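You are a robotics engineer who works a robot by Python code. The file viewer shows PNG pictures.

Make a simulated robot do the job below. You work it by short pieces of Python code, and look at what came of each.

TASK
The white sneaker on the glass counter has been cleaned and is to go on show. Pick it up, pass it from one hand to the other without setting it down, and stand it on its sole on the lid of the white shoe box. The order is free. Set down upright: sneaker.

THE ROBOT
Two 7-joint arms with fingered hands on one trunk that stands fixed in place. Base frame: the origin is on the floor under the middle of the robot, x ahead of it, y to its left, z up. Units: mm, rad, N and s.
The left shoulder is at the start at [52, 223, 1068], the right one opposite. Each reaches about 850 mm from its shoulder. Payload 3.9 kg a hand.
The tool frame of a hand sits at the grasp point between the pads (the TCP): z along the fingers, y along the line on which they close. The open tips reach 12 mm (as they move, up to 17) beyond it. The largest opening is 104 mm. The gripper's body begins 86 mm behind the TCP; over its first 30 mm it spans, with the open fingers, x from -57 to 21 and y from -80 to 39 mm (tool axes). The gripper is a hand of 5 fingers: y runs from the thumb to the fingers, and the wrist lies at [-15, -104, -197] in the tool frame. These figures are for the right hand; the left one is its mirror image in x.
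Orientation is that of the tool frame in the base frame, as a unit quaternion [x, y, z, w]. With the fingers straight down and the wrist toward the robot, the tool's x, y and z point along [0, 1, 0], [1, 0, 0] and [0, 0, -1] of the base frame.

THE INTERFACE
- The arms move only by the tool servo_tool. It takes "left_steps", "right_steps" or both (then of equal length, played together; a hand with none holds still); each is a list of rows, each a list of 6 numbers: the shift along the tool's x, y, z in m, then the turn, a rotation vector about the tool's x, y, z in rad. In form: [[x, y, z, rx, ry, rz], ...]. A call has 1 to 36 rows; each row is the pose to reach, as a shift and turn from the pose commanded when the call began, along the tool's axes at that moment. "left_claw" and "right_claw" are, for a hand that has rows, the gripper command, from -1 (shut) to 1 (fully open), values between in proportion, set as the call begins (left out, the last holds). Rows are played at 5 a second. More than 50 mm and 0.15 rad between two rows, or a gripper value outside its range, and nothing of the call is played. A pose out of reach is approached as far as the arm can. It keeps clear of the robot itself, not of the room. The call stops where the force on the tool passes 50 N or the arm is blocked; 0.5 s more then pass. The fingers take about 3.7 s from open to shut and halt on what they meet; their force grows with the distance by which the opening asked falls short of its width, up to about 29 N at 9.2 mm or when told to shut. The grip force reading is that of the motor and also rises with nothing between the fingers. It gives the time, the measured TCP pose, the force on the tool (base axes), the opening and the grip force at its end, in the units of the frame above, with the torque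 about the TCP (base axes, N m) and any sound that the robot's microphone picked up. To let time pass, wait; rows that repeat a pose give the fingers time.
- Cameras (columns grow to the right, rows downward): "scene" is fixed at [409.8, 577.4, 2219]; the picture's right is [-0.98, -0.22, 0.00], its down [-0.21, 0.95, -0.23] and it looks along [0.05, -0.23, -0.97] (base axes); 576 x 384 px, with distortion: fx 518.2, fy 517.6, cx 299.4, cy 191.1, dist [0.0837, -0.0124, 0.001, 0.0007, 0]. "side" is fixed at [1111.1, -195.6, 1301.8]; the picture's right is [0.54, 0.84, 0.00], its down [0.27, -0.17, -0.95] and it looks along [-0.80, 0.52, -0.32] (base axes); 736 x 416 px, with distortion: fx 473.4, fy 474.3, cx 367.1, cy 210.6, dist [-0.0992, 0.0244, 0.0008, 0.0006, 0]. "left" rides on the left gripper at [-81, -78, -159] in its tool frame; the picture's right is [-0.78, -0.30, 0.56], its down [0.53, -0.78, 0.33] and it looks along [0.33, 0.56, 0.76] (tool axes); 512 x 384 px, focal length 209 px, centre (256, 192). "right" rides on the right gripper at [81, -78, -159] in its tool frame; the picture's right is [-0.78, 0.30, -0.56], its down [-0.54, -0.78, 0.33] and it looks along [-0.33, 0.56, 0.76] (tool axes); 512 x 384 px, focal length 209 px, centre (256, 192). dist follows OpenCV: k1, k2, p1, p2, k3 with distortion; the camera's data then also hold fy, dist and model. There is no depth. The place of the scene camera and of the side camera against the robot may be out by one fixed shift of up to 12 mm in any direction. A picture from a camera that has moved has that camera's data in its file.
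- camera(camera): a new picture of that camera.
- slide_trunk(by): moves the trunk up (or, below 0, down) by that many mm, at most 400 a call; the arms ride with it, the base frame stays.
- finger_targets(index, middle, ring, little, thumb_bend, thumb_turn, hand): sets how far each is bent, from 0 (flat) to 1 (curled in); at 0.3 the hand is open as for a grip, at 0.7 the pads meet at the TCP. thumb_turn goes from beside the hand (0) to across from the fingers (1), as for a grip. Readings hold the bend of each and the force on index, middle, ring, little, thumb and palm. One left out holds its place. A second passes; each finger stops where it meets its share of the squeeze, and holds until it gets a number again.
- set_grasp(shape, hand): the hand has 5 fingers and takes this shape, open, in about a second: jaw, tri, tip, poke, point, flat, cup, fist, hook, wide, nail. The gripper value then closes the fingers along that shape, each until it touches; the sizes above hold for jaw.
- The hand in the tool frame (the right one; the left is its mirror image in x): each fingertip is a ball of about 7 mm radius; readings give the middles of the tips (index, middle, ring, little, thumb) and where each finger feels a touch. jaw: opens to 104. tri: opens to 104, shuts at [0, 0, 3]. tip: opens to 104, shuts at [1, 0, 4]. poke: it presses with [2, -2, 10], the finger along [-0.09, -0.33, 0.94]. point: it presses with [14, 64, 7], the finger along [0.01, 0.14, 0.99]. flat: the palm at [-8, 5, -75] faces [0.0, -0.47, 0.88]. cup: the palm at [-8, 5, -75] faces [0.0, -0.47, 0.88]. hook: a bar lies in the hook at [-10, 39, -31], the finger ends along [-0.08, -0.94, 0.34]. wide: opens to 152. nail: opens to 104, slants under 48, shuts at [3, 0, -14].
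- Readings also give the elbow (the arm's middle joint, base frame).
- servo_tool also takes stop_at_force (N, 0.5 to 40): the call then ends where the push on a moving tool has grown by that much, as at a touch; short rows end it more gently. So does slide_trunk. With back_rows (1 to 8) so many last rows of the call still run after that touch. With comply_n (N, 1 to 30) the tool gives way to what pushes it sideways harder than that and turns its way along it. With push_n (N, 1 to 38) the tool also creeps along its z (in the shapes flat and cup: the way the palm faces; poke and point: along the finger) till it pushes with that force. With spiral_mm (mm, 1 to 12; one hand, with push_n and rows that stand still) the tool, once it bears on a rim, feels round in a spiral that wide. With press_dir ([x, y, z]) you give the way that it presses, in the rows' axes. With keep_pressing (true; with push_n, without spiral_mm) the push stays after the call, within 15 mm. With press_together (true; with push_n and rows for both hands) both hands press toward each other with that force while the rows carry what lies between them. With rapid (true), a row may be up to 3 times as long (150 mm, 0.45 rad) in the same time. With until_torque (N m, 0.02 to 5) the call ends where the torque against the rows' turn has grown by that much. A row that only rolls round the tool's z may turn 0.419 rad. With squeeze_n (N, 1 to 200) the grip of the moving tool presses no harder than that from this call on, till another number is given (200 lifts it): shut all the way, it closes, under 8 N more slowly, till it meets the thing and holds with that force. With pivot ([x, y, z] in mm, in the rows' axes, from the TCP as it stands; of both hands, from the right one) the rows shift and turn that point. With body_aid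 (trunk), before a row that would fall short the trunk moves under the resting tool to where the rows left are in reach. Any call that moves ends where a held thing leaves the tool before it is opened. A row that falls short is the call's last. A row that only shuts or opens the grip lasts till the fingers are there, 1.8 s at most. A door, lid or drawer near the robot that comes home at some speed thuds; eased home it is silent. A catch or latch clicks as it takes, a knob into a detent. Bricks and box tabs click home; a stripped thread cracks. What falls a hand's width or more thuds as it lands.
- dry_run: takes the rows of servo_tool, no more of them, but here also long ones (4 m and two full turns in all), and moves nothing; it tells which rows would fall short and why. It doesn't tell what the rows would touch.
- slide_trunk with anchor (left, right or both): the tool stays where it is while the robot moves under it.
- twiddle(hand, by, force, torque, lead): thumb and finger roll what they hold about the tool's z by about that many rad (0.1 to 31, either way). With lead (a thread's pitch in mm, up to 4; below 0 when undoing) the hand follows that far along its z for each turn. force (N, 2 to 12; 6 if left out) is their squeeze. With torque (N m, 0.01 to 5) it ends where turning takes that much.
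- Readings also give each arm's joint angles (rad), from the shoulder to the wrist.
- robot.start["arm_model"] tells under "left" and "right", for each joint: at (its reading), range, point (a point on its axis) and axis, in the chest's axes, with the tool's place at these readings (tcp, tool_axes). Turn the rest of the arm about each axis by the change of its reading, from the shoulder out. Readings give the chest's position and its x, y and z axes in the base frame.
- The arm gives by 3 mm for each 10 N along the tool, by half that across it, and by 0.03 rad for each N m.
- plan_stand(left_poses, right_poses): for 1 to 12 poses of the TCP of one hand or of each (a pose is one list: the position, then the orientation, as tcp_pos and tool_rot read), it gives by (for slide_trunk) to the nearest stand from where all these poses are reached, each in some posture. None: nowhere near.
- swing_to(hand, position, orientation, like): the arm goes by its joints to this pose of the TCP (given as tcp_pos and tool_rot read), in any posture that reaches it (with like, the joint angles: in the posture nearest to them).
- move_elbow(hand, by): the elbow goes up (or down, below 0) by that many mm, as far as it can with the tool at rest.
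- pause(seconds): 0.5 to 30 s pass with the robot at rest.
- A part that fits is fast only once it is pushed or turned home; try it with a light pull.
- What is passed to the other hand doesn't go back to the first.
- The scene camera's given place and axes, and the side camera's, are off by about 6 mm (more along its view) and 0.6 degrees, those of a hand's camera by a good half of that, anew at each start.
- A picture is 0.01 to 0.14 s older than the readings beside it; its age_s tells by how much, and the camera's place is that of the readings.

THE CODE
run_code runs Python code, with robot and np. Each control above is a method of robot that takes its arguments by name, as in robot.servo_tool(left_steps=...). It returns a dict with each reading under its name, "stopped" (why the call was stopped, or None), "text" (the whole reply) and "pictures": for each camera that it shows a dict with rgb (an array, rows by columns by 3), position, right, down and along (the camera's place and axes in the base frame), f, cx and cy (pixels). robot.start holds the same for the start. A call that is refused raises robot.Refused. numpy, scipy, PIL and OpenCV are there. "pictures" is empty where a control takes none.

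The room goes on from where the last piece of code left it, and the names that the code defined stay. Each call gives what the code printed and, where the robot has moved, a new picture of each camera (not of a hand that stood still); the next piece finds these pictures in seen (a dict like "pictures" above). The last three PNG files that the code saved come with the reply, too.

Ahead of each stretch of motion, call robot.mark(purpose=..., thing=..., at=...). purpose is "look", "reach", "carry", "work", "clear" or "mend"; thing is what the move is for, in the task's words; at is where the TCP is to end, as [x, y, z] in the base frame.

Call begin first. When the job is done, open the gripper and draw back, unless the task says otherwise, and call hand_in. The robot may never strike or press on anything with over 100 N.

Request:
begin()

```text
The code runs in /workdir/runs/start0.
clock: 0.0
left_tcp_pos: [371.0, 389.3, 1251.3]
left_tool_rot: [0.706, 0.709, 0.0, 0.001]
left_wrist_force: [-1.2, -0.6, -0.1]
left_torque: [0.01, -0.03, 0.01]
left_grip_width: 103.7
left_finger_force: 0.0
left_shape: jaw
left_bend: [0.3, 0.3, 0.3, 0.3, 0.3, 0.97]
left_finger forces: [0.1, 0.1, 0.0, 0.1, 0.0, 0.1]
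left_fingertips: [[-6.0, 57.9, 2.8], [10.7, 59.0, 4.6], [28.6, 60.0, 0.1], [42.7, 57.4, -19.2], [0.2, -58.6, 2.1]]
left_joint angles: [0.253, 2.161, 0.66, 1.574, 2.068, -1.602, 0.353]
left_elbow: [46.4, 489.6, 1260.4]
right_tcp_pos: [366.5, 40.8, 1227.8]
right_tool_rot: [0.707, 0.707, 0.0, 0.0]
right_wrist_force: [0.0, 0.9, -0.2]
right_torque: [-0.01, 0.01, 0.02]
right_grip_width: 103.8
right_finger_force: 0.2
right_shape: jaw
right_bend: [0.3, 0.3, 0.3, 0.3, 0.3, 0.97]
right_finger forces: [0.0, 0.1, 0.1, 0.1, 0.0, 0.0]
right_fingertips: [[6.7, 57.9, 2.6], [-11.9, 59.3, 4.2], [-27.5, 59.0, 0.0], [-43.2, 56.3, -18.5], [-0.4, -58.8, 2.0]]
right_joint angles: [2.583, 0.173, -1.349, 1.529, -1.356, 1.833, -1.731]
right_elbow: [260.3, -260.0, 1320.6]
trunk travel left (down, up): [-190.0, 201.0]
chest position: [13.5, 2.0, 1073.4]
chest axes: [[0.9894, 0.0001, -0.1451], [-0.0004, 1.0, -0.0019], [0.1451, 0.0019, 0.9894]]
at 0 s; pictures: scene, right, left, side
```

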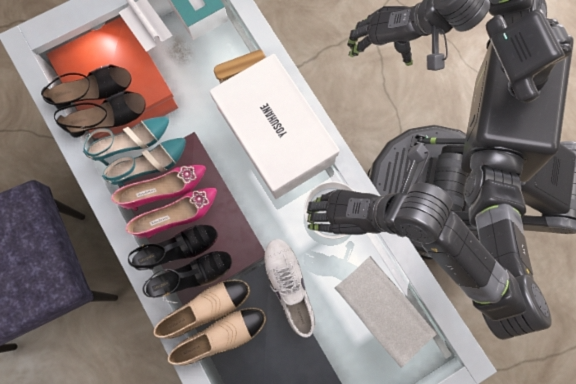

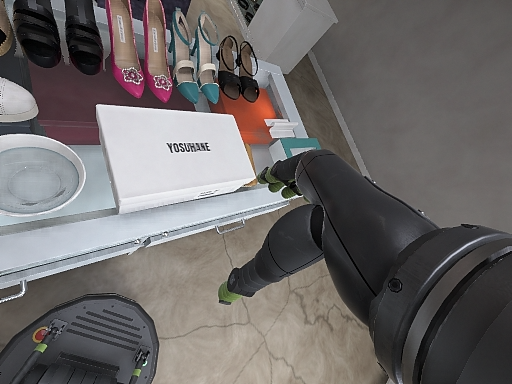

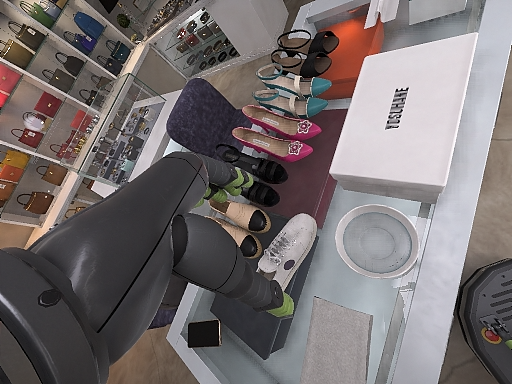

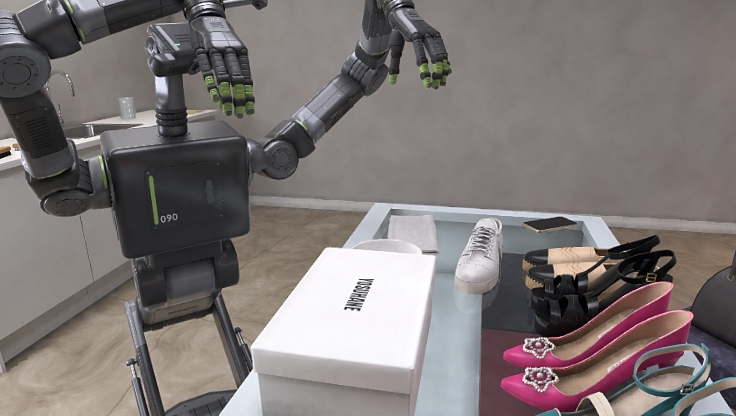

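```python
import numpy as np, cv2, json
from PIL import Image
S=robot.start
print(S.keys())
for k,v in S['pictures'].items():
    print(k,{a:(b if a!='rgb' else b.shape) for a,b in v.items()})
print(S['arm_model'])
def crop(img,box,s,name):
    x0,y0,x1,y1=box
    im=Image.fromarray(img[y0:y1,x0:x1]).resize(((x1-x0)*s,(y1-y0)*s),Image.BICUBIC)
    im.save(name)
P0=S['pictures']
crop(P0['scene']['rgb'],(180,30,460,384),3,'a.png')
crop(P0['side']['rgb'],(330,180,630,340),4,'b.png')
crop(P0['left']['rgb'],(200,150,440,384),4,'c.png')
```

```text
dict_keys(['stopped', 'text', 'clock', 'left_tcp_pos', 'left_tool_rot', 'left_wrist_force', 'left_torque', 'left_grip_width', 'left_finger_force', 'left_shape', 'left_bend', 'left_finger forces', 'left_fingertips', 'left_joint angles', 'left_elbow', 'right_tcp_pos', 'right_tool_rot', 'right_wrist_force', 'right_torque', 'right_grip_width', 'right_finger_force', 'right_shape', 'right_bend', 'right_finger forces', 'right_fingertips', 'right_joint angles', 'right_elbow', 'trunk travel left (down, up)', 'chest position', 'chest axes', 'pictures', 'arm_model'])
scene {'position': array([ 409.8,  577.4, 2219. ]), 'right': array([-0.9762, -0.2167,  0.    ]), 'down': array([-0.2107,  0.9495, -0.2325]), 'along': array([ 0.0504, -0.227 , -0.9726]), 'f': 518.2, 'cx': 299.4, 'cy': 191.1, 'fy': 517.6, 'dist': array([ 0.0837, -0.0124,  0.001 ,  0.0007,  0.    ]), 'model': 'radial', 'age_s': 0.111, 'rgb': (384, 576, 3)}
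right {'position': array([ 287.6,  122.6, 1386.9]), 'right': array([ 0.2961, -0.7747,  0.5587]), 'down': array([-0.778 , -0.5349, -0.3296]), 'along': array([ 0.5542, -0.3371, -0.7611]), 'f': 208.7, 'cx': 256.0, 'cy': 192.0, 'age_s': 0.122, 'rgb': (384, 512, 3)}
left {'position': array([ 292.8,  307.6, 1409.7]), 'right': array([-0.2945, -0.7781, -0.5549]), 'down': array([-0.7777,  0.5326, -0.3341]), 'along': array([ 0.5555,  0.3332, -0.7619]), 'f': 208.7, 'cx': 256.0, 'cy': 192.0, 'age_s': 0.122, 'rgb': (384, 512, 3)}
side {'position': array([1111.1, -195.6, 1301.8]), 'right': array([0.5431, 0.8397, 0.    ]), 'down': array([ 0.2666, -0.1724, -0.9483]), 'along': array([-0.7963,  0.515 , -0.3175]), 'f': 473.4, 'cx': 367.1, 'cy': 210.6, 'fy': 474.3, 'dist': array([-0.0992,  0.0244,  0.0008,  0.0006,  0.    ]), 'model': 'radial', 'age_s': 0.124, 'rgb': (416, 736, 3)}
{'left': {'at': [0.25325, 2.16072, 0.65956, 1.57429, 2.06804, -1.60186, 0.35221], 'range': [[-1.15192, 2.96706], [-0.40143, 2.56563], [-2.56563, 2.56563], [0.03491, 2.51327], [-2.86234, 2.86234], [-2.00713, 2.00713], [-3.00197, 3.00197]], 'point': [[39.5, 151.5, 0.8], [39.5, 221.1, 1.0], [25.7, 302.6, 54.0], [6.4, 486.1, 191.7], [65.4, 469.3, 269.2], [196.5, 398.4, 410.8], [235.6, 398.6, 372.2]], 'axis': [[0.0003, -1.0, -0.0018], [0.968, -0.0002, 0.251], [0.1398, -0.83, -0.54], [0.7579, 0.4406, -0.4811], [-0.6377, 0.3448, -0.6888], [-0.2406, -0.9386, -0.2472], [-0.7116, -0.0027, 0.7026]], 'slides': [False, False, False, False, False, False, False], 'tcp': [328.6, 384.0, 230.8], 'tool_axes': [[-0.0019, 1.0, 0.0019], [0.9894, 0.0016, 0.1455], [0.1455, 0.0021, -0.9894]]}, 'right': {'at': [2.58396, 0.17191, -1.34966, 1.52838, -1.35542, 1.8326, -1.73189], 'range': [[-1.15192, 2.96706], [-0.40143, 2.56563], [-2.56563,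 2.56563], [0.03491, 2.51327], [-2.86234, 2.86234], [-2.00713, 2.00713], [-3.00197, 3.00197]], 'point': [[39.6, -155.5, 0.3], [39.6, -225.0, 0.2], [90.8, -242.0, 82.3], [208.4, -262.3, 279.2], [211.5, -174.4, 324.2], [195.9, 21.5, 384.7], [235.0, 21.6, 346.1]], 'axis': [[0.0003, -1.0, -0.0018], [0.8487, 0.0012, -0.5289], [0.5212, -0.1725, 0.8358], [-0.8478, -0.2172, 0.4838], [-0.076, 0.9526, 0.2946], [-0.6939, 0.1617, -0.7017], [0.7113, 0.0023, -0.7029]], 'slides': [False, False, False, False, False, False, False], 'tcp': [327.8, 37.0, 204.8], 'tool_axes': [[-0.0008, 1.0, 0.0025], [0.9894, 0.0004, 0.1451], [0.1451, 0.0026, -0.9894]]}}
at 0 s; pictures: a.png, b.png, c.png
```

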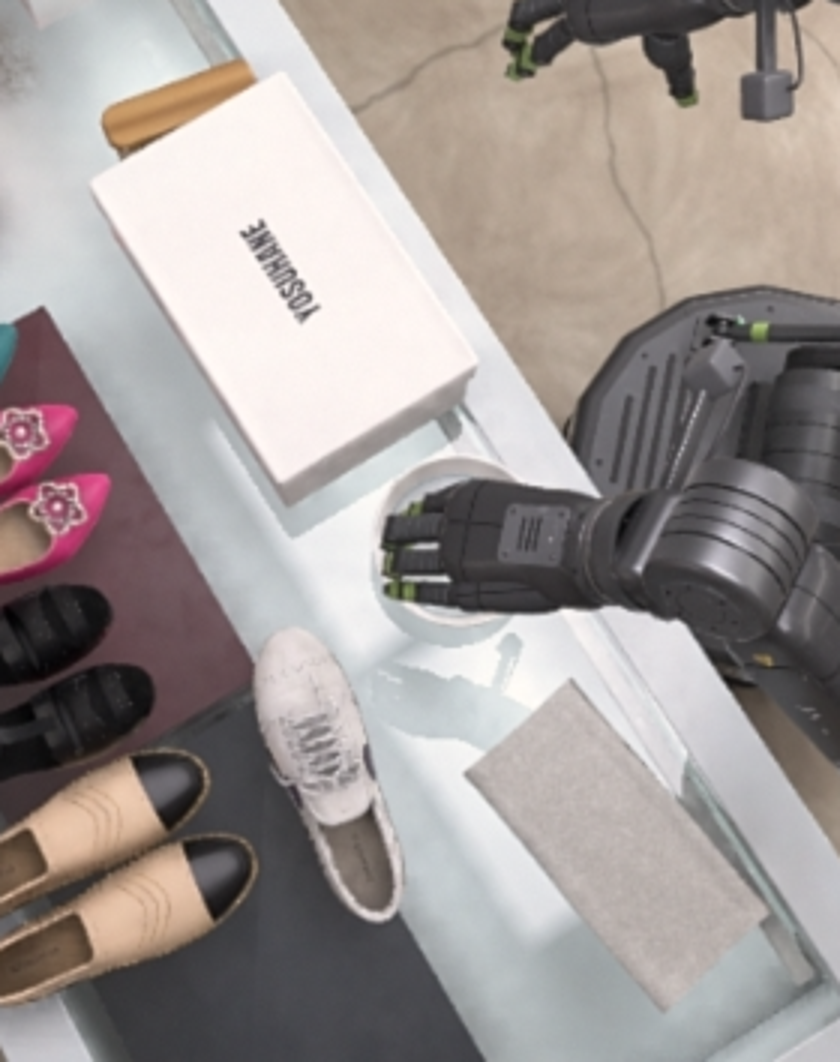

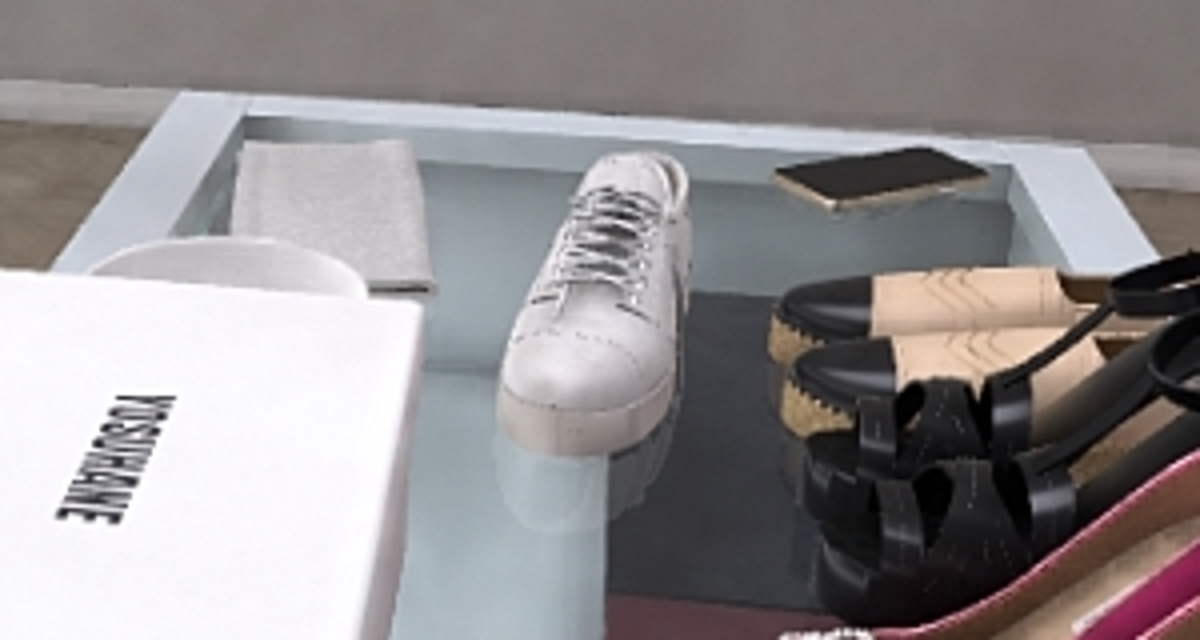

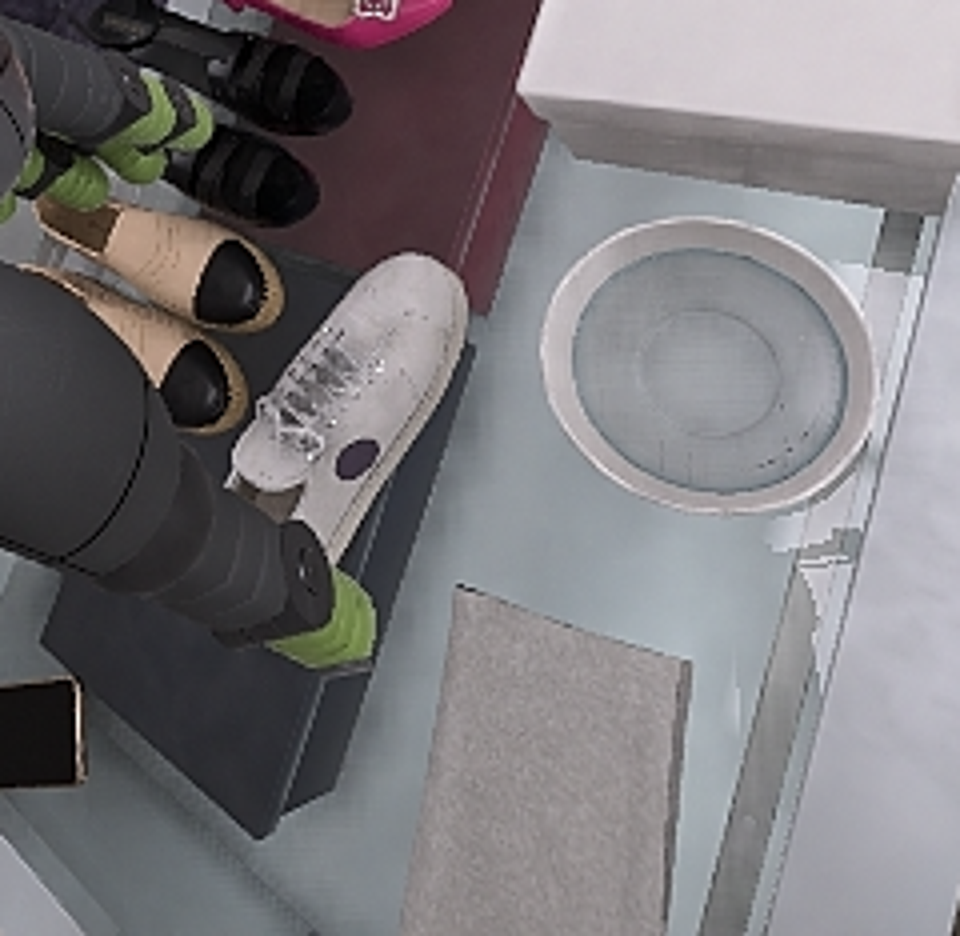

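```python
from scipy.spatial.transform import Rotation as Rot, Slerp
def Kof(c): return np.array([[c['f'],0,c['cx']],[0,c.get('fy',c['f']),c['cy']],[0,0,1.]])
def ray(c,u,v):
    d=np.array(c.get('dist',np.zeros(5)),float)
    p=cv2.undistortPoints(np.array([[[u,v]]],float),Kof(c),d)[0,0]
    r=p[0]*np.array(c['right'])+p[1]*np.array(c['down'])+np.array(c['along'])
    return np.array(c['position'],float),r/np.linalg.norm(r)
def proj(c,P):
    P=np.atleast_2d(np.array(P,float))-c['position']
    Q=np.stack([P@c['right'],P@c['down'],P@c['along']],1)
    d=np.array(c.get('dist',np.zeros(5)),float)
    return cv2.projectPoints(Q,np.zeros(3),np.zeros(3),Kof(c),d)[0][:,0]
def tri(obs):
    A=np.zeros((3,3));b=np.zeros(3)
    for c,u,v in obs:
        o,r=ray(c,u,v);M=np.eye(3)-np.outer(r,r);A+=M;b+=M@o
    X=np.linalg.solve(A,b)
    return X.round(1),[np.round(proj(c,X)[0]-[u,v],1).tolist() for c,u,v in obs]
def onz(c,u,v,z):
    o,r=ray(c,u,v);return o+r*(z-o[2])/r[2]
def gridcrop(img,box,s,name,step=10):
    x0,y0,x1,y1=box
    im=np.array(Image.fromarray(img[y0:y1,x0:x1]).resize(((x1-x0)*s,(y1-y0)*s),Image.BICUBIC))
    for x in range((x0//step+1)*step,x1,step):
        X=int((x-x0+.5)*s); cv2.line(im,(X,0),(X,8),(255,0,0),1); cv2.putText(im,str(x),(X-12,20),0,0.4,(255,0,0),1)
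        for y in range((y0//step+1)*step,y1,step):
            cv2.circle(im,(X,int((y-y0+.5)*s)),1,(255,0,0),-1)
    for y in range((y0//step+1)*step,y1,step):
        Y=int((y-y0+.5)*s); cv2.line(im,(0,Y),(8,Y),(255,0,0),1); cv2.putText(im,str(y),(10,Y+4),0,0.4,(255,0,0),1)
    Image.fromarray(im).save(name); return im
sc,sd,lc,rc=P0['scene'],P0['side'],P0['left'],P0['right']
# lid corners
print('near-left',tri([(sc,338.5,151.5),(sd,325.5,247.5),(lc,444,186),(rc,118.5,200)]))
print('far-left',tri([(sc,273,191.5),(sd,435,255),(lc,329.5,171.5),(rc,96,104.5)]))
print('far-right',tri([(sc,210,90.5),(sd,414,371),(lc,364,56),(rc,232.5,115)]))
print('near-right',tri([(sc,274,54),(sd,251,347),(lc,478,32),(rc,255.5,177)]))
print('cloth',tri([(sc,335.3,287.5),(sd,439,251.5),(lc,313.7,296.5)]))
print('cloth2',tri([(sc,370,256),(lc,371,315)]))
print('cloth3',tri([(sc,402,366.5),(sd,432,215)]))
print('cloth4',tri([(sc,436,334),(sd,390.5,215.5)]))
gridcrop(sc['rgb'],(245,225,335,350),8,'a.png')
gridcrop(sd['rgb'],(440,205,530,305),9,'b.png')
gridcrop(lc['rgb'],(240,200,335,305),9,'c.png')
```

```text
near-left (array([404. , 171.7, 969.8]), [[-2.0, 2.5], [-0.1, -2.1], [0.2, -1.0], [2.4, 3.8]])
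far-left (array([542.2, 308.5, 973.1]), [[-2.4, 2.2], [-1.8, -2.0], [0.9, -0.6], [1.0, 2.0]])
far-right (array([766.5,  85.6, 970.6]), [[-4.2, 3.1], [-3.1, -4.9], [2.3, 0.5], [1.7, 1.3]])
near-right (array([627. , -52.3, 970.9]), [[-3.4, 2.7], [-1.8, -3.7], [-0.2, 0.9], [1.8, 2.6]])
cloth (array([337.9, 498.2, 859.7]), [[-1.9, 3.2], [-2.9, -1.2], [1.3, -1.6]])
cloth2 (array([266.7, 395.8, 898.7]), [[0.0, 0.0], [-0.0, -0.1]])
cloth3 (array([142.2, 643.6, 864.7]), [[-2.0, 1.4], [-2.1, -0.3]])
cloth4 (array([ 71.4, 549.6, 860.5]), [[-1.9, 1.4], [-2.0, -0.4]])
at 0 s; pictures: a.png, b.png, c.png
```

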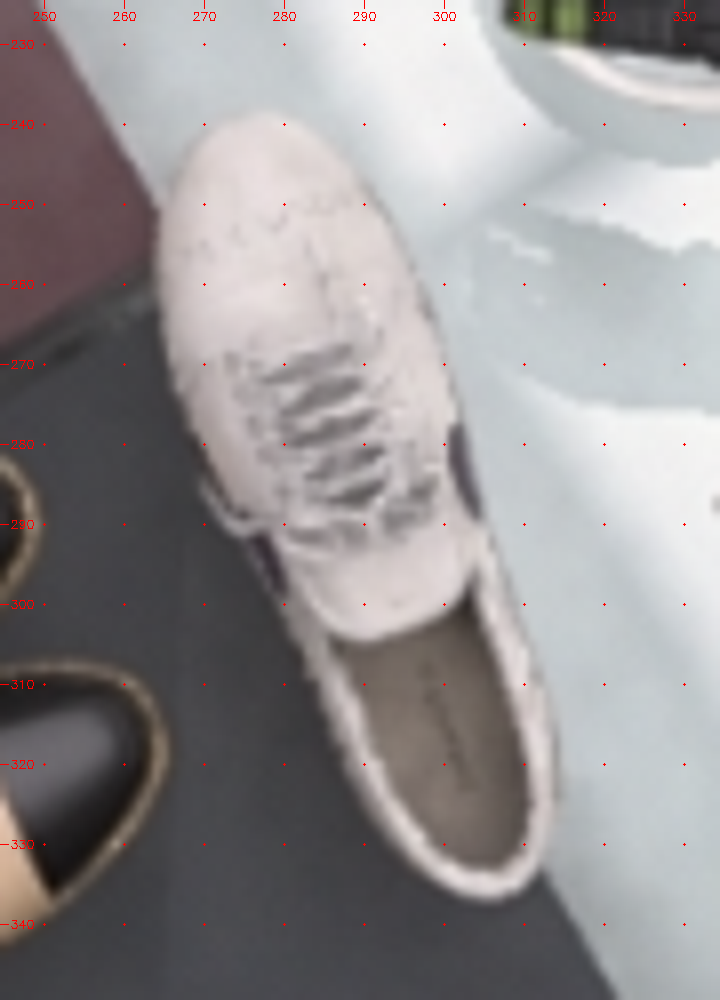

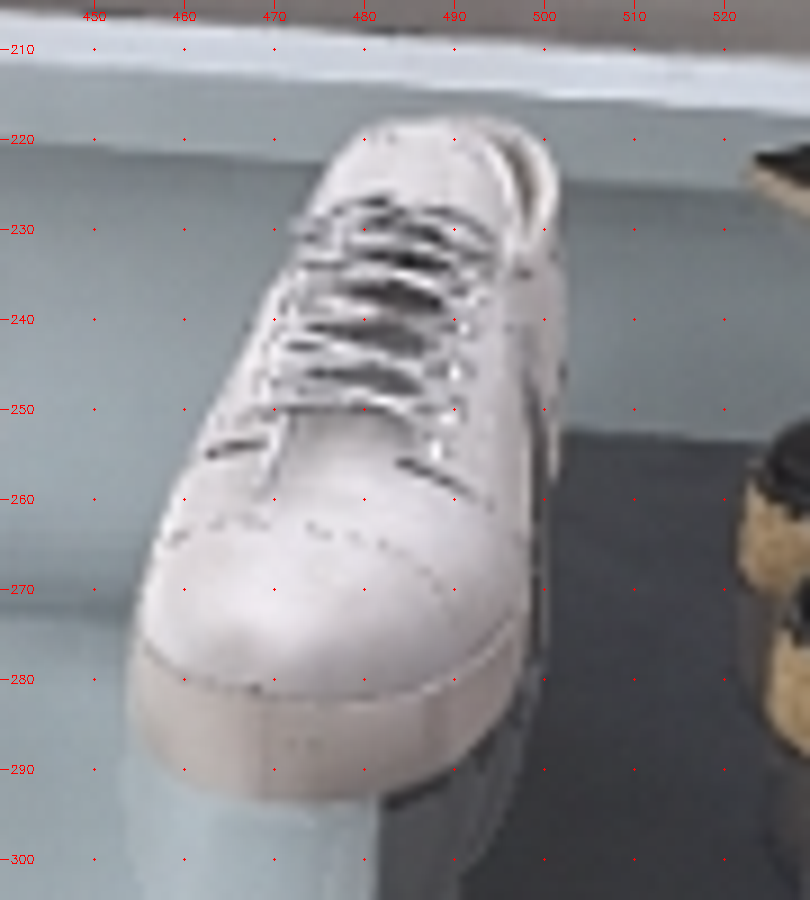

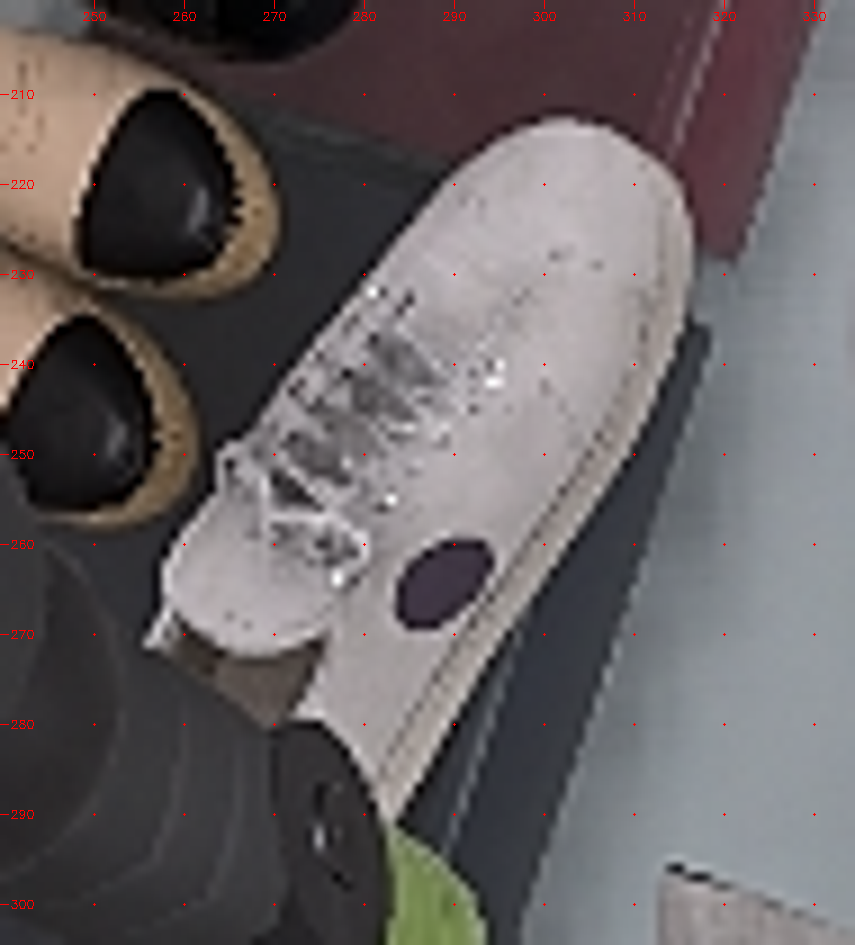

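```python
def montage(items,name,r=12,s=10,cols=4):
    tiles=[]
    for c,u,v,lab in items:
        img=cv2.copyMakeBorder(c['rgb'],50,50,50,50,cv2.BORDER_CONSTANT)
        M=np.array([[s,0,-(u+50-r)*s],[0,s,-(v+50-r)*s]],float)
        t=cv2.warpAffine(img,M,(2*r*s,2*r*s),flags=cv2.INTER_CUBIC)
        cv2.drawMarker(t,(r*s,r*s),(255,0,0),cv2.MARKER_CROSS,10,1)
        cv2.putText(t,f'{lab} {u:.1f},{v:.1f}',(3,14),0,0.45,(255,0,0),1)
        cv2.rectangle(t,(0,0),(2*r*s-1,2*r*s-1),(0,0,0),1)
        tiles.append(t)
    while len(tiles)%cols: tiles.append(np.zeros_like(tiles[0]))
    Image.fromarray(np.vstack([np.hstack(tiles[i:i+cols]) for i in range(0,len(tiles),cols)])).save(name)
obs={'nl':[(sc,338.5,151.5),(sd,325.5,247.5),(lc,444,186),(rc,118.5,200)],
'fl':[(sc,273,191.5),(sd,435,255),(lc,329.5,171.5),(rc,96,104.5)],
'fr':[(sc,210,90.5),(sd,414,371),(lc,364,56),(rc,232.5,115)],
'nr':[(sc,274,54),(sd,251,347),(lc,478,32),(rc,255.5,177)]}
montage([(c,u,v,k) for k in obs for c,u,v in obs[k]],'a.png')
def tips(r,h):
    R=Rot.from_quat(r[h+'_tool_rot']); return R.apply(np.array(r[h+'_fingertips']))+r[h+'_tcp_pos']
def overlay(c,pts,box,s,name,lines=None):
    x0,y0,x1,y1=box
    im=np.array(Image.fromarray(c['rgb'][y0:y1,x0:x1]).resize(((x1-x0)*s,(y1-y0)*s),Image.BICUBIC))
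    if pts is not None and len(pts):
        for u,v in proj(c,pts):
            cv2.circle(im,(int((u-x0+.5)*s),int((v-y0+.5)*s)),2,(255,0,0),-1)
    for L in (lines or []):
        q=((proj(c,L)-[x0,y0]+.5)*s).astype(np.int32)
        cv2.polylines(im,[q],False,(0,0,255),1)
    if name: Image.fromarray(im).save(name)
    return im
T=np.vstack([tips(S,'left'),tips(S,'right')])
overlay(sd,T,(190,40,470,130),5,'b.png')
overlay(sc,T,(290,10,440,240),5,'c.png');
```

```text
at 0 s; pictures: a.png, b.png, c.png
```

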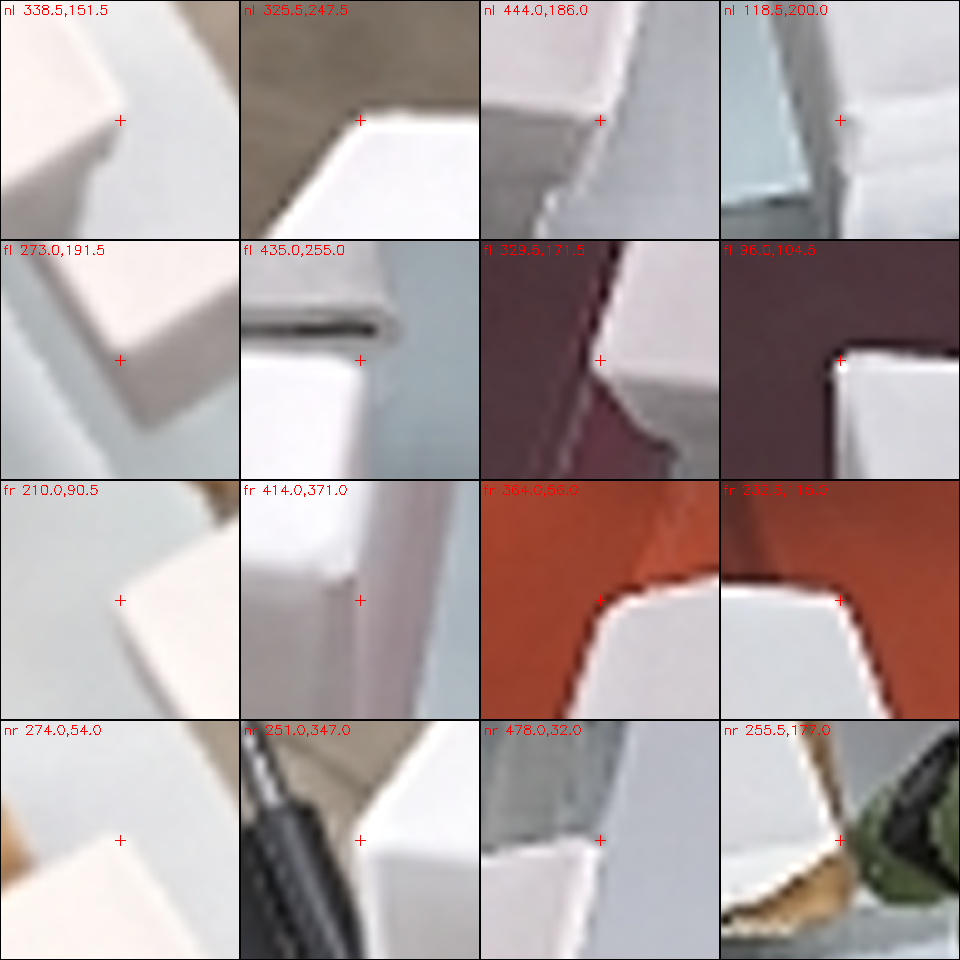

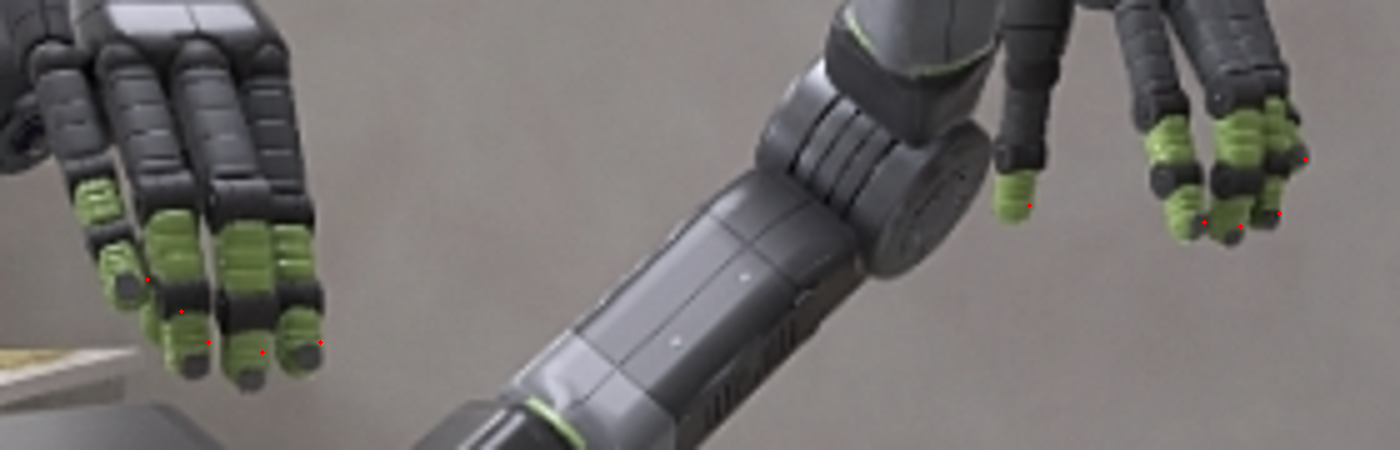

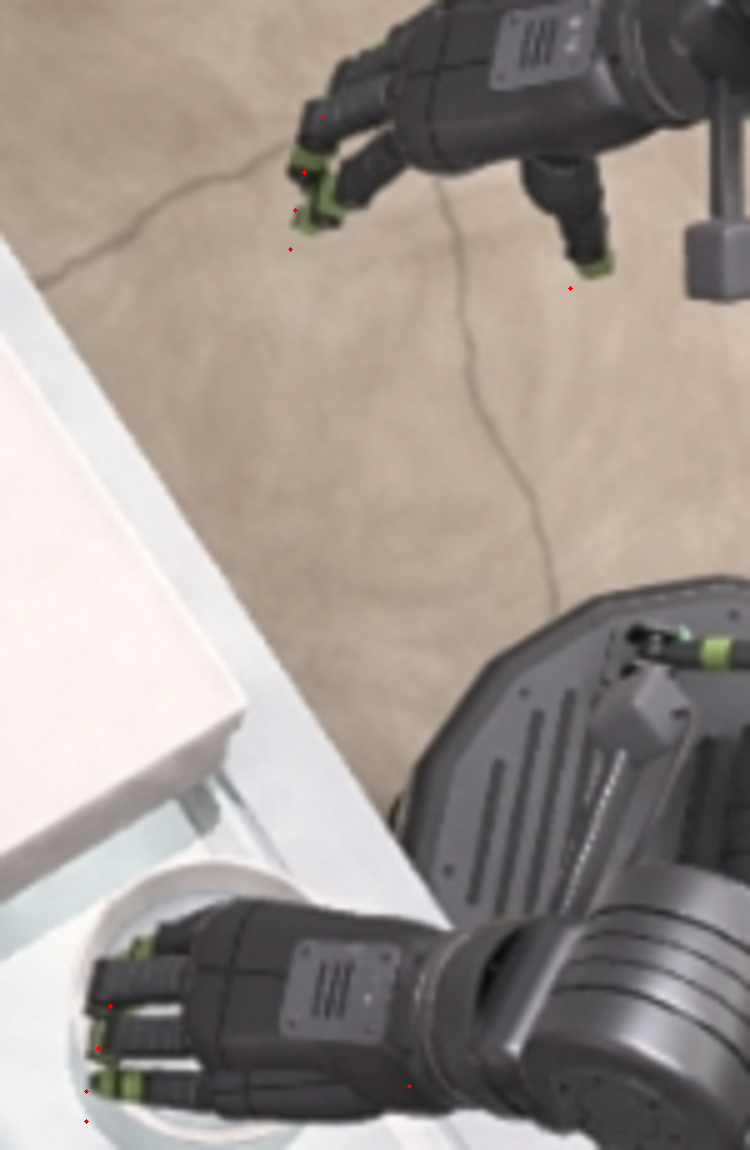

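```python
from scipy.optimize import least_squares
cams={'sc':sc,'sd':sd,'lc':lc,'rc':rc}
def corr(c,p):
    R=Rot.from_rotvec(p[3:]);d=dict(c);d['position']=np.array(c['position'])+p[:3]
    for k in('right','down','along'): d[k]=R.apply(c[k])
    return d
pts={'nl':{'sc':(339,150.8),'sd':(325.3,246.7),'lc':(444.5,186),'rc':(119,199.8)},
'fl':{'sc':(272.8,190.8),'sd':(435.3,255.2),'lc':(328.7,172.3),'rc':(95.4,103.8)},
'fr':{'sc':(209.2,90),'sd':(413.3,369),'lc':(364.2,55.8),'rc':(233,114.6)},
'nr':{'sc':(273.5,52.8),'sd':(250.3,347.3),'lc':(478.2,31.5),'rc':(255.8,176.7)},
'cl':{'sc':(334.6,287.3),'sd':(438.5,250.5),'lc':(313.7,296.3)},
'cl3':{'sc':(402,366.5),'sd':(432,215)},'cl4':{'sc':(436,334),'sd':(390.5,215.3)},
'patch':{'sc':(302.3,283.5),'lc':(288.8,264.3)}}
TL,TR=tips(S,'left'),tips(S,'right')
known=[('sd',TL[4],(392.3,80.5)),('sd',TL[0],(426.9,84.1)),('sd',TL[1],(435.1,85.1)),('sd',TL[2],(442.5,81.9)),('sd',TL[3],(447.5,70.9)),
('sd',TR[0],(249.7,110.3)),('sd',TR[1],(238.7,112.5)),('sd',TR[2],(226.9,110.5)),('sd',TR[3],(214.5,96.1)),
('sc',TR[4],(408.5,61.9)),('sc',TR[0],(351.5,53.4)),('sc',TL[3],(311,226.3))]
names=list(pts);cn=list(cams)
X0=[tri([(cams[c],*uv) for c,uv in pts[n].items()])[0] for n in names]
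def res(x):
    cc={c:corr(cams[c],x[6*i:6*i+6]) for i,c in enumerate(cn)};r=[]
    for i,c in enumerate(cn):
        sp,sr=(9,0.01) if i<2 else (3,0.006)
        r+=list(x[6*i:6*i+3]/sp)+list(x[6*i+3:6*i+6]/sr)
    X=x[24:].reshape(-1,3)
    for n,P in zip(names,X):
        for c,uv in pts[n].items(): r+=list((proj(cc[c],P)[0]-uv)/0.6)
    for c,P,uv in known: r+=list((proj(cc[c],P)[0]-uv)/1.0)
    r+=list((X[:4,2]-X[:4,2].mean())/0.5); r+=list((X[4:7,2]-X[4:7,2].mean())/1.5)
    return np.array(r)
sol=least_squares(res,np.r_[np.zeros(24),np.ravel(X0)],x_scale='jac')
print(sol.cost, sol.x[:24].reshape(4,6).round(4))
XP=dict(zip(names,sol.x[24:].reshape(-1,3).round(1)));print(XP)
CP={c:sol.x[6*i:6*i+6] for i,c in enumerate(cn)}
C={c:corr(cams[c],CP[c]) for c in cn}
lid=np.array([XP[k] for k in('nl','fl','fr','nr')]);print('lid centre',lid.mean(0),[np.linalg.norm(lid[i]-lid[i-1]) for i in range(4)], np.degrees(np.arctan2(*(lid[3]+lid[2]-lid[0]-lid[1])[[1,0]])))
print('tongue top',tri([(C['sc'],295,303),(C['sd'],486,218),(C['lc'],264.5,271.5)]))
print('heel top',tri([(C['sc'],306.5,335.5),(C['sd'],491,217.5)]))
print('lace1',tri([(C['sc'],283.5,269.5),(C['sd'],480,246.5),(C['lc'],285,239)]))
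print('lace5',tri([(C['sc'],289,286.5),(C['sd'],485,230),(C['lc'],272,254)]))
for z in (850,855,860): print('toe bottom',onz(C['sd'],473,293.3,z))
print('toe scene',onz(C['sc'],276,238.3,880))
```

```text
12.81309314897146 [[ 2.3114e+00  9.4605e+00  5.7094e+00  6.2000e-03 -1.6000e-03  4.4000e-03]
 [ 2.1120e-01  5.9911e+00  2.1679e+00 -6.6000e-03  2.3000e-03 -1.2000e-03]
 [ 4.1990e+00  5.0430e-01 -4.2031e+00  6.1000e-03  2.0000e-04 -2.3000e-03]
 [-3.2295e+00 -1.1937e+00  1.8478e+00  2.0000e-04  1.4000e-03  7.0000e-04]]
{'nl': array([405. , 176.8, 969.2]), 'fl': array([545.1, 315.5, 969.3]), 'fr': array([769.4,  90.9, 969.3]), 'nr': array([629.5, -48.1, 969.3]), 'cl': array([340.9, 506.4, 858.7]), 'cl3': array([140.1, 657. , 859.4]), 'cl4': array([ 70.4, 561.4, 858.5]), 'patch': array([423.7, 518. , 900.5])}
lid centre [587.25  133.775 969.275] [np.float64(317.77392907537273), np.float64(197.14388146731818), np.float64(317.42030495858324), np.float64(197.21310808361596)] -45.04464770960825
tongue top (array([426.1, 567.1, 950.1]), [[2.1, -0.3], [-0.1, 1.1], [-1.8, -1.3]])
heel top (array([385.2, 634. , 928.5]), [[1.1, -0.7], [1.3, 0.1]])
lace1 (array([478.4, 495.7, 919.2]), [[-0.4, -0.1], [-0.7, 0.2], [-0.4, 0.2]])
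lace5 (array([454.1, 534.3, 939.9]), [[-0.1, 0.1], [-0.5, 0.1], [-0.3, -0.1]])
toe bottom [526.44483855 436.30574805 850.        ]
toe bottom [532.88655317 429.41192863 855.        ]
toe bottom [539.3282678 422.5181092 860.       ]
toe scene [516.75438994 418.82415088 880.        ]
at 0 s; pictures: none, as the robot has not moved
```

```python
print('counter corner',tri([(C['sc'],497,369.5),(C['sd'],375,202.3)]))
print('box bottom',tri([(C['lc'],343.5,189),(C['sc'],276,198.5)]))
print('counter far corner',tri([(C['lc'],166.5,338),(C['sd'],601.5,217)]))
def ortho(c,z,o,ang,ext,s,name=None):
    # ext: a0,a1,b0,b1 in rotated frame
    a=np.array([np.cos(ang),np.sin(ang),0]);b=np.array([-np.sin(ang),np.cos(ang),0])
    A,B=np.meshgrid(np.arange(ext[0],ext[1],1/s),np.arange(ext[3],ext[2],-1/s))
    P=np.array([o[0],o[1],z])+A.reshape(-1,1)*a+B.reshape(-1,1)*b
    uv=proj(c,P).astype(np.float32).reshape(A.shape+(2,))
    im=cv2.remap(c['rgb'],uv[...,0],uv[...,1],cv2.INTER_CUBIC)
    for x in range(int(np.ceil(ext[0]/20)*20),int(ext[1]),20):
        cv2.putText(im,str(x),(int((x-ext[0])*s)-10,12),0,0.35,(255,0,0),1)
        for y in range(int(np.ceil(ext[2]/20)*20),int(ext[3]),20):
            cv2.circle(im,(int((x-ext[0])*s),int((ext[3]-y)*s)),1,(255,0,0),-1)
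            cv2.putText(im,str(y),(2,int((ext[3]-y)*s)+4),0,0.35,(255,0,0),1)
    if name: Image.fromarray(im).save(name)
    return im
heel=np.array([384,636.]);toe=np.array([519,419.]);ang=np.arctan2(*(toe-heel)[::-1]);print(np.degrees(ang),np.linalg.norm(toe-heel))
Image.fromarray(np.vstack([ortho(C['sc'],z,heel,ang,(-40,300,-80,80),3) for z in (875,920)])).save('a.png')
ortho(C['sc'],870,(0,0),0,(150,900,-100,800),1.2,'b.png');
```

```text
counter corner (array([-88.2, 611.3, 846.9]), [[-0.9, 0.7], [-0.9, -0.2]])
box bottom (array([543.7, 310.4, 854.4]), [[0.0, -0.1], [0.0, 0.0]])
counter far corner (array([ 402.7, 1091.8,  843.4]), [[-0.5, -0.1], [-0.5, 0.4]])
-58.1134382298567 255.56603843233944
at 0 s; pictures: a.png, b.png
```

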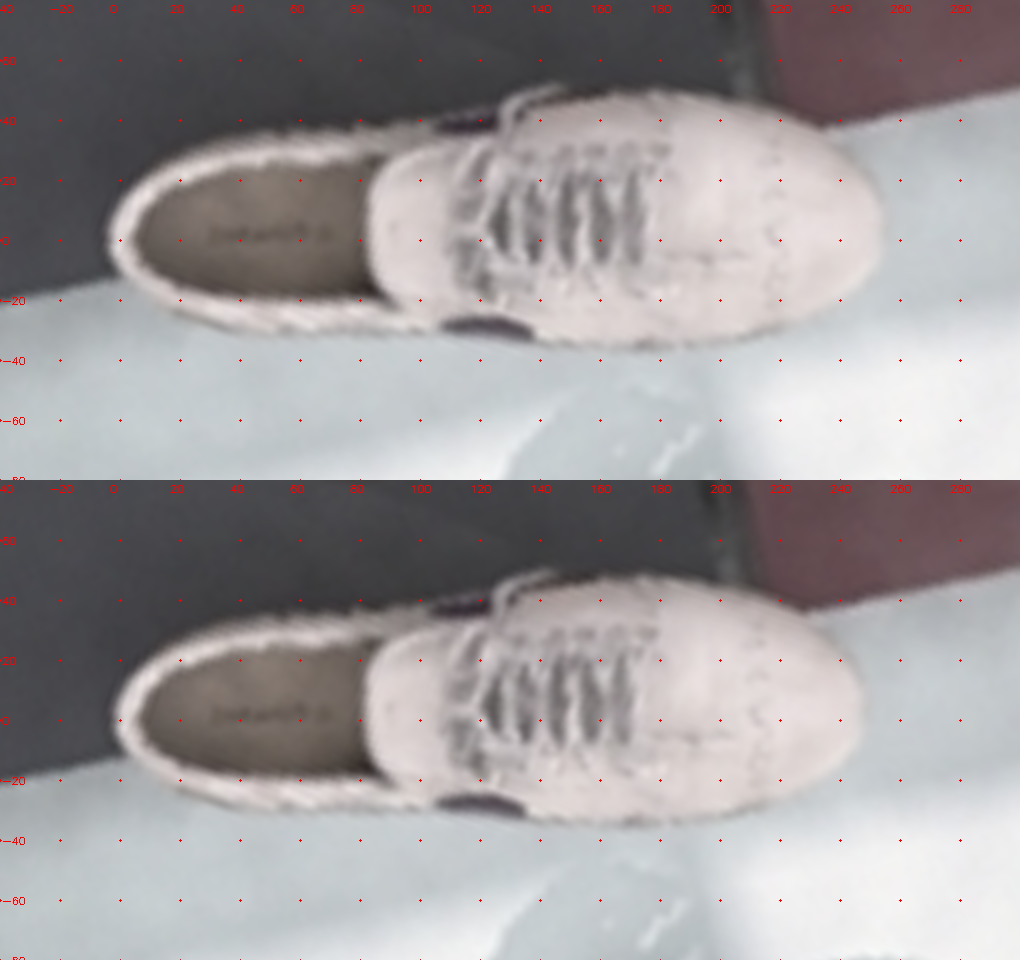

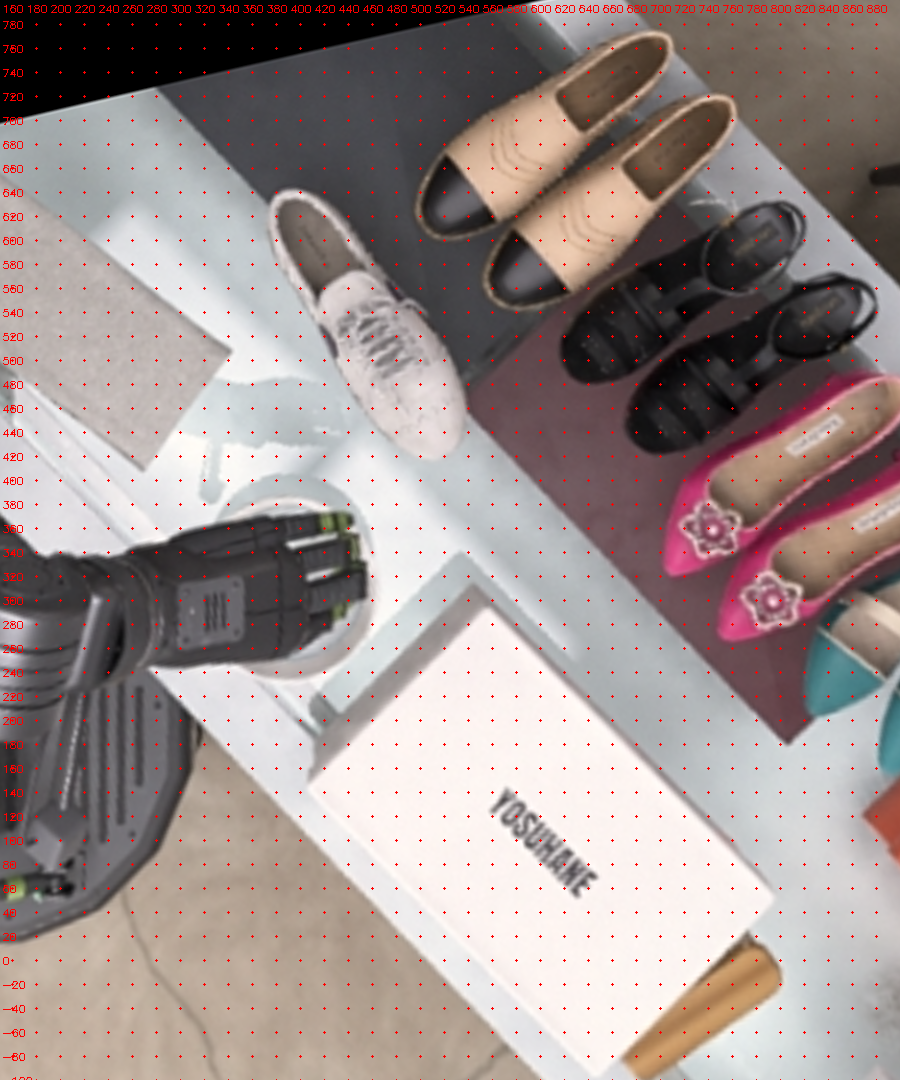

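```python
ZC=851.
def shoeT(o,yaw): return (np.array(o,float),Rot.from_euler('z',yaw,degrees=True))
SH0=shoeT([384.5,636.5,ZC],-56.0)   # origin: heel, sole level; x to toe
Rdown=Rot.from_matrix(np.array([[-1,0,0],[0,1,0],[0,0,-1.]]).T)  # tool in shoe frame
def gripT(s,b,h,tilt,yaw):
    # tilt>0: wrist leans to the toe
    return (np.array([s,b,h],float),Rot.from_euler('z',yaw,degrees=True)*Rot.from_euler('y',tilt,degrees=True)*Rdown)
def mul(A,B): return (A[0]+A[1].apply(B[0]),A[1]*B[1])
def inv(A): return (-A[1].inv().apply(A[0]),A[1].inv())
def app(A,P): return A[1].apply(np.array(P,float))+A[0]
def pose(r,h): return (np.array(r[h+'_tcp_pos'],float),Rot.from_quat(r[h+'_tool_rot']))
def lst(A): return list(map(float,A[0]))+list(map(float,A[1].as_quat()))
GL=gripT(88,0,43,-24,-5); GR=gripT(160,0,34,28,6)
for n,G,m in(('L',GL,-1),('R',GR,1)):
    print(n,'cam',app(G,[81*m,-78,-159]).round(),'wrist',app(G,[-15*m,-104,-197]).round())
    w=42 if n=='L' else 49
    print(app(G,[[6*m,w,7],[-11*m,w,8],[-28*m,w,4],[-43*m,w,-14],[0,-w,6]]).round())
def shoeC(c,z,yaw):
    R=Rot.from_euler('z',yaw,degrees=True);return (np.array([c[0],c[1],z])-R.apply([126,0,0]),R)
SHH=shoeC((535,185),1040,-58); SHF=shoeC((587,134),969,-45)
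print(robot.plan_stand(left_poses=[lst(mul(SH0,GL)),lst(mul(SHH,GL))],right_poses=[lst(mul(SHH,GR)),lst(mul(SHF,GR))])['text'])
def rows(cur,poses):
    I=inv(cur);out=[]
    for p in poses:
        d=mul(I,p);out.append(list(map(float,d[0]/1000))+list(map(float,d[1].as_rotvec())))
    return out
def up(A,d): return (A[0]+np.array(d,float),A[1])
def back(A,d): return (app(A,[0,0,-d]),A[1])
cmd={'left':pose(S,'left'),'right':pose(S,'right')}
gl=mul(SH0,GL)
r=robot.dry_run(left_steps=rows(cmd['left'],[back(gl,110),gl,up(gl,[0,0,190]),mul(SHH,GL),back(mul(SHH,GL),130)]));print(r['text'])
r=robot.dry_run(right_steps=rows(cmd['right'],[back(mul(SHH,GR),110),mul(SHH,GR),up(mul(SHF,GR),[0,0,30]),mul(SHF,GR),back(mul(SHF,GR),110)]));print(r['text'],r.keys())
```

```text
L cam [ 90. -79. 221.] wrist [-15. -95. 217.]
[[100.  41.  39.]
 [ 85.  42.  31.]
 [ 68.  44.  28.]
 [ 47.  46.  38.]
 [ 87. -42.  38.]]
R cam [171. -77. 212.] wrist [276. -92. 201.]
[[146.  48.  31.]
 [161.  49.  22.]
 [178.  51.  17.]
 [199.  53.  26.]
 [162. -49.  29.]]
by: None
every row is in reach
left fingertips at the last pose, as now bent (base frame): [[545.0, 282.0, 1202.0], [539.0, 296.0, 1195.0], [532.0, 312.0, 1191.0], [520.0, 330.0, 1203.0], [438.0, 235.0, 1201.0]]
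right hand would fall short: row 3, 4, 5 (row 3: joint 7 at its end (1 is at the shoulder); short by 27.0 mm and 0.07 rad; no clear posture reaches the last pose from here; it does with the tool turned by [0.367, -0.297, -0.244] rad about the base axes; with body_aid the robot looks for a place from which the rows are in reach)
right fingertips at the last pose, as now bent (base frame): [[682.0, 126.0, 1100.0], [694.0, 118.0, 1091.0], [707.0, 107.0, 1087.0], [723.0, 92.0, 1097.0], [613.0, 32.0, 1098.0]] dict_keys(['stopped', 'text', 'right hand would fall short', 'right fingertips at the last pose, as now bent (base frame)', 'pictures'])
at 0 s; pictures: scene, side
```

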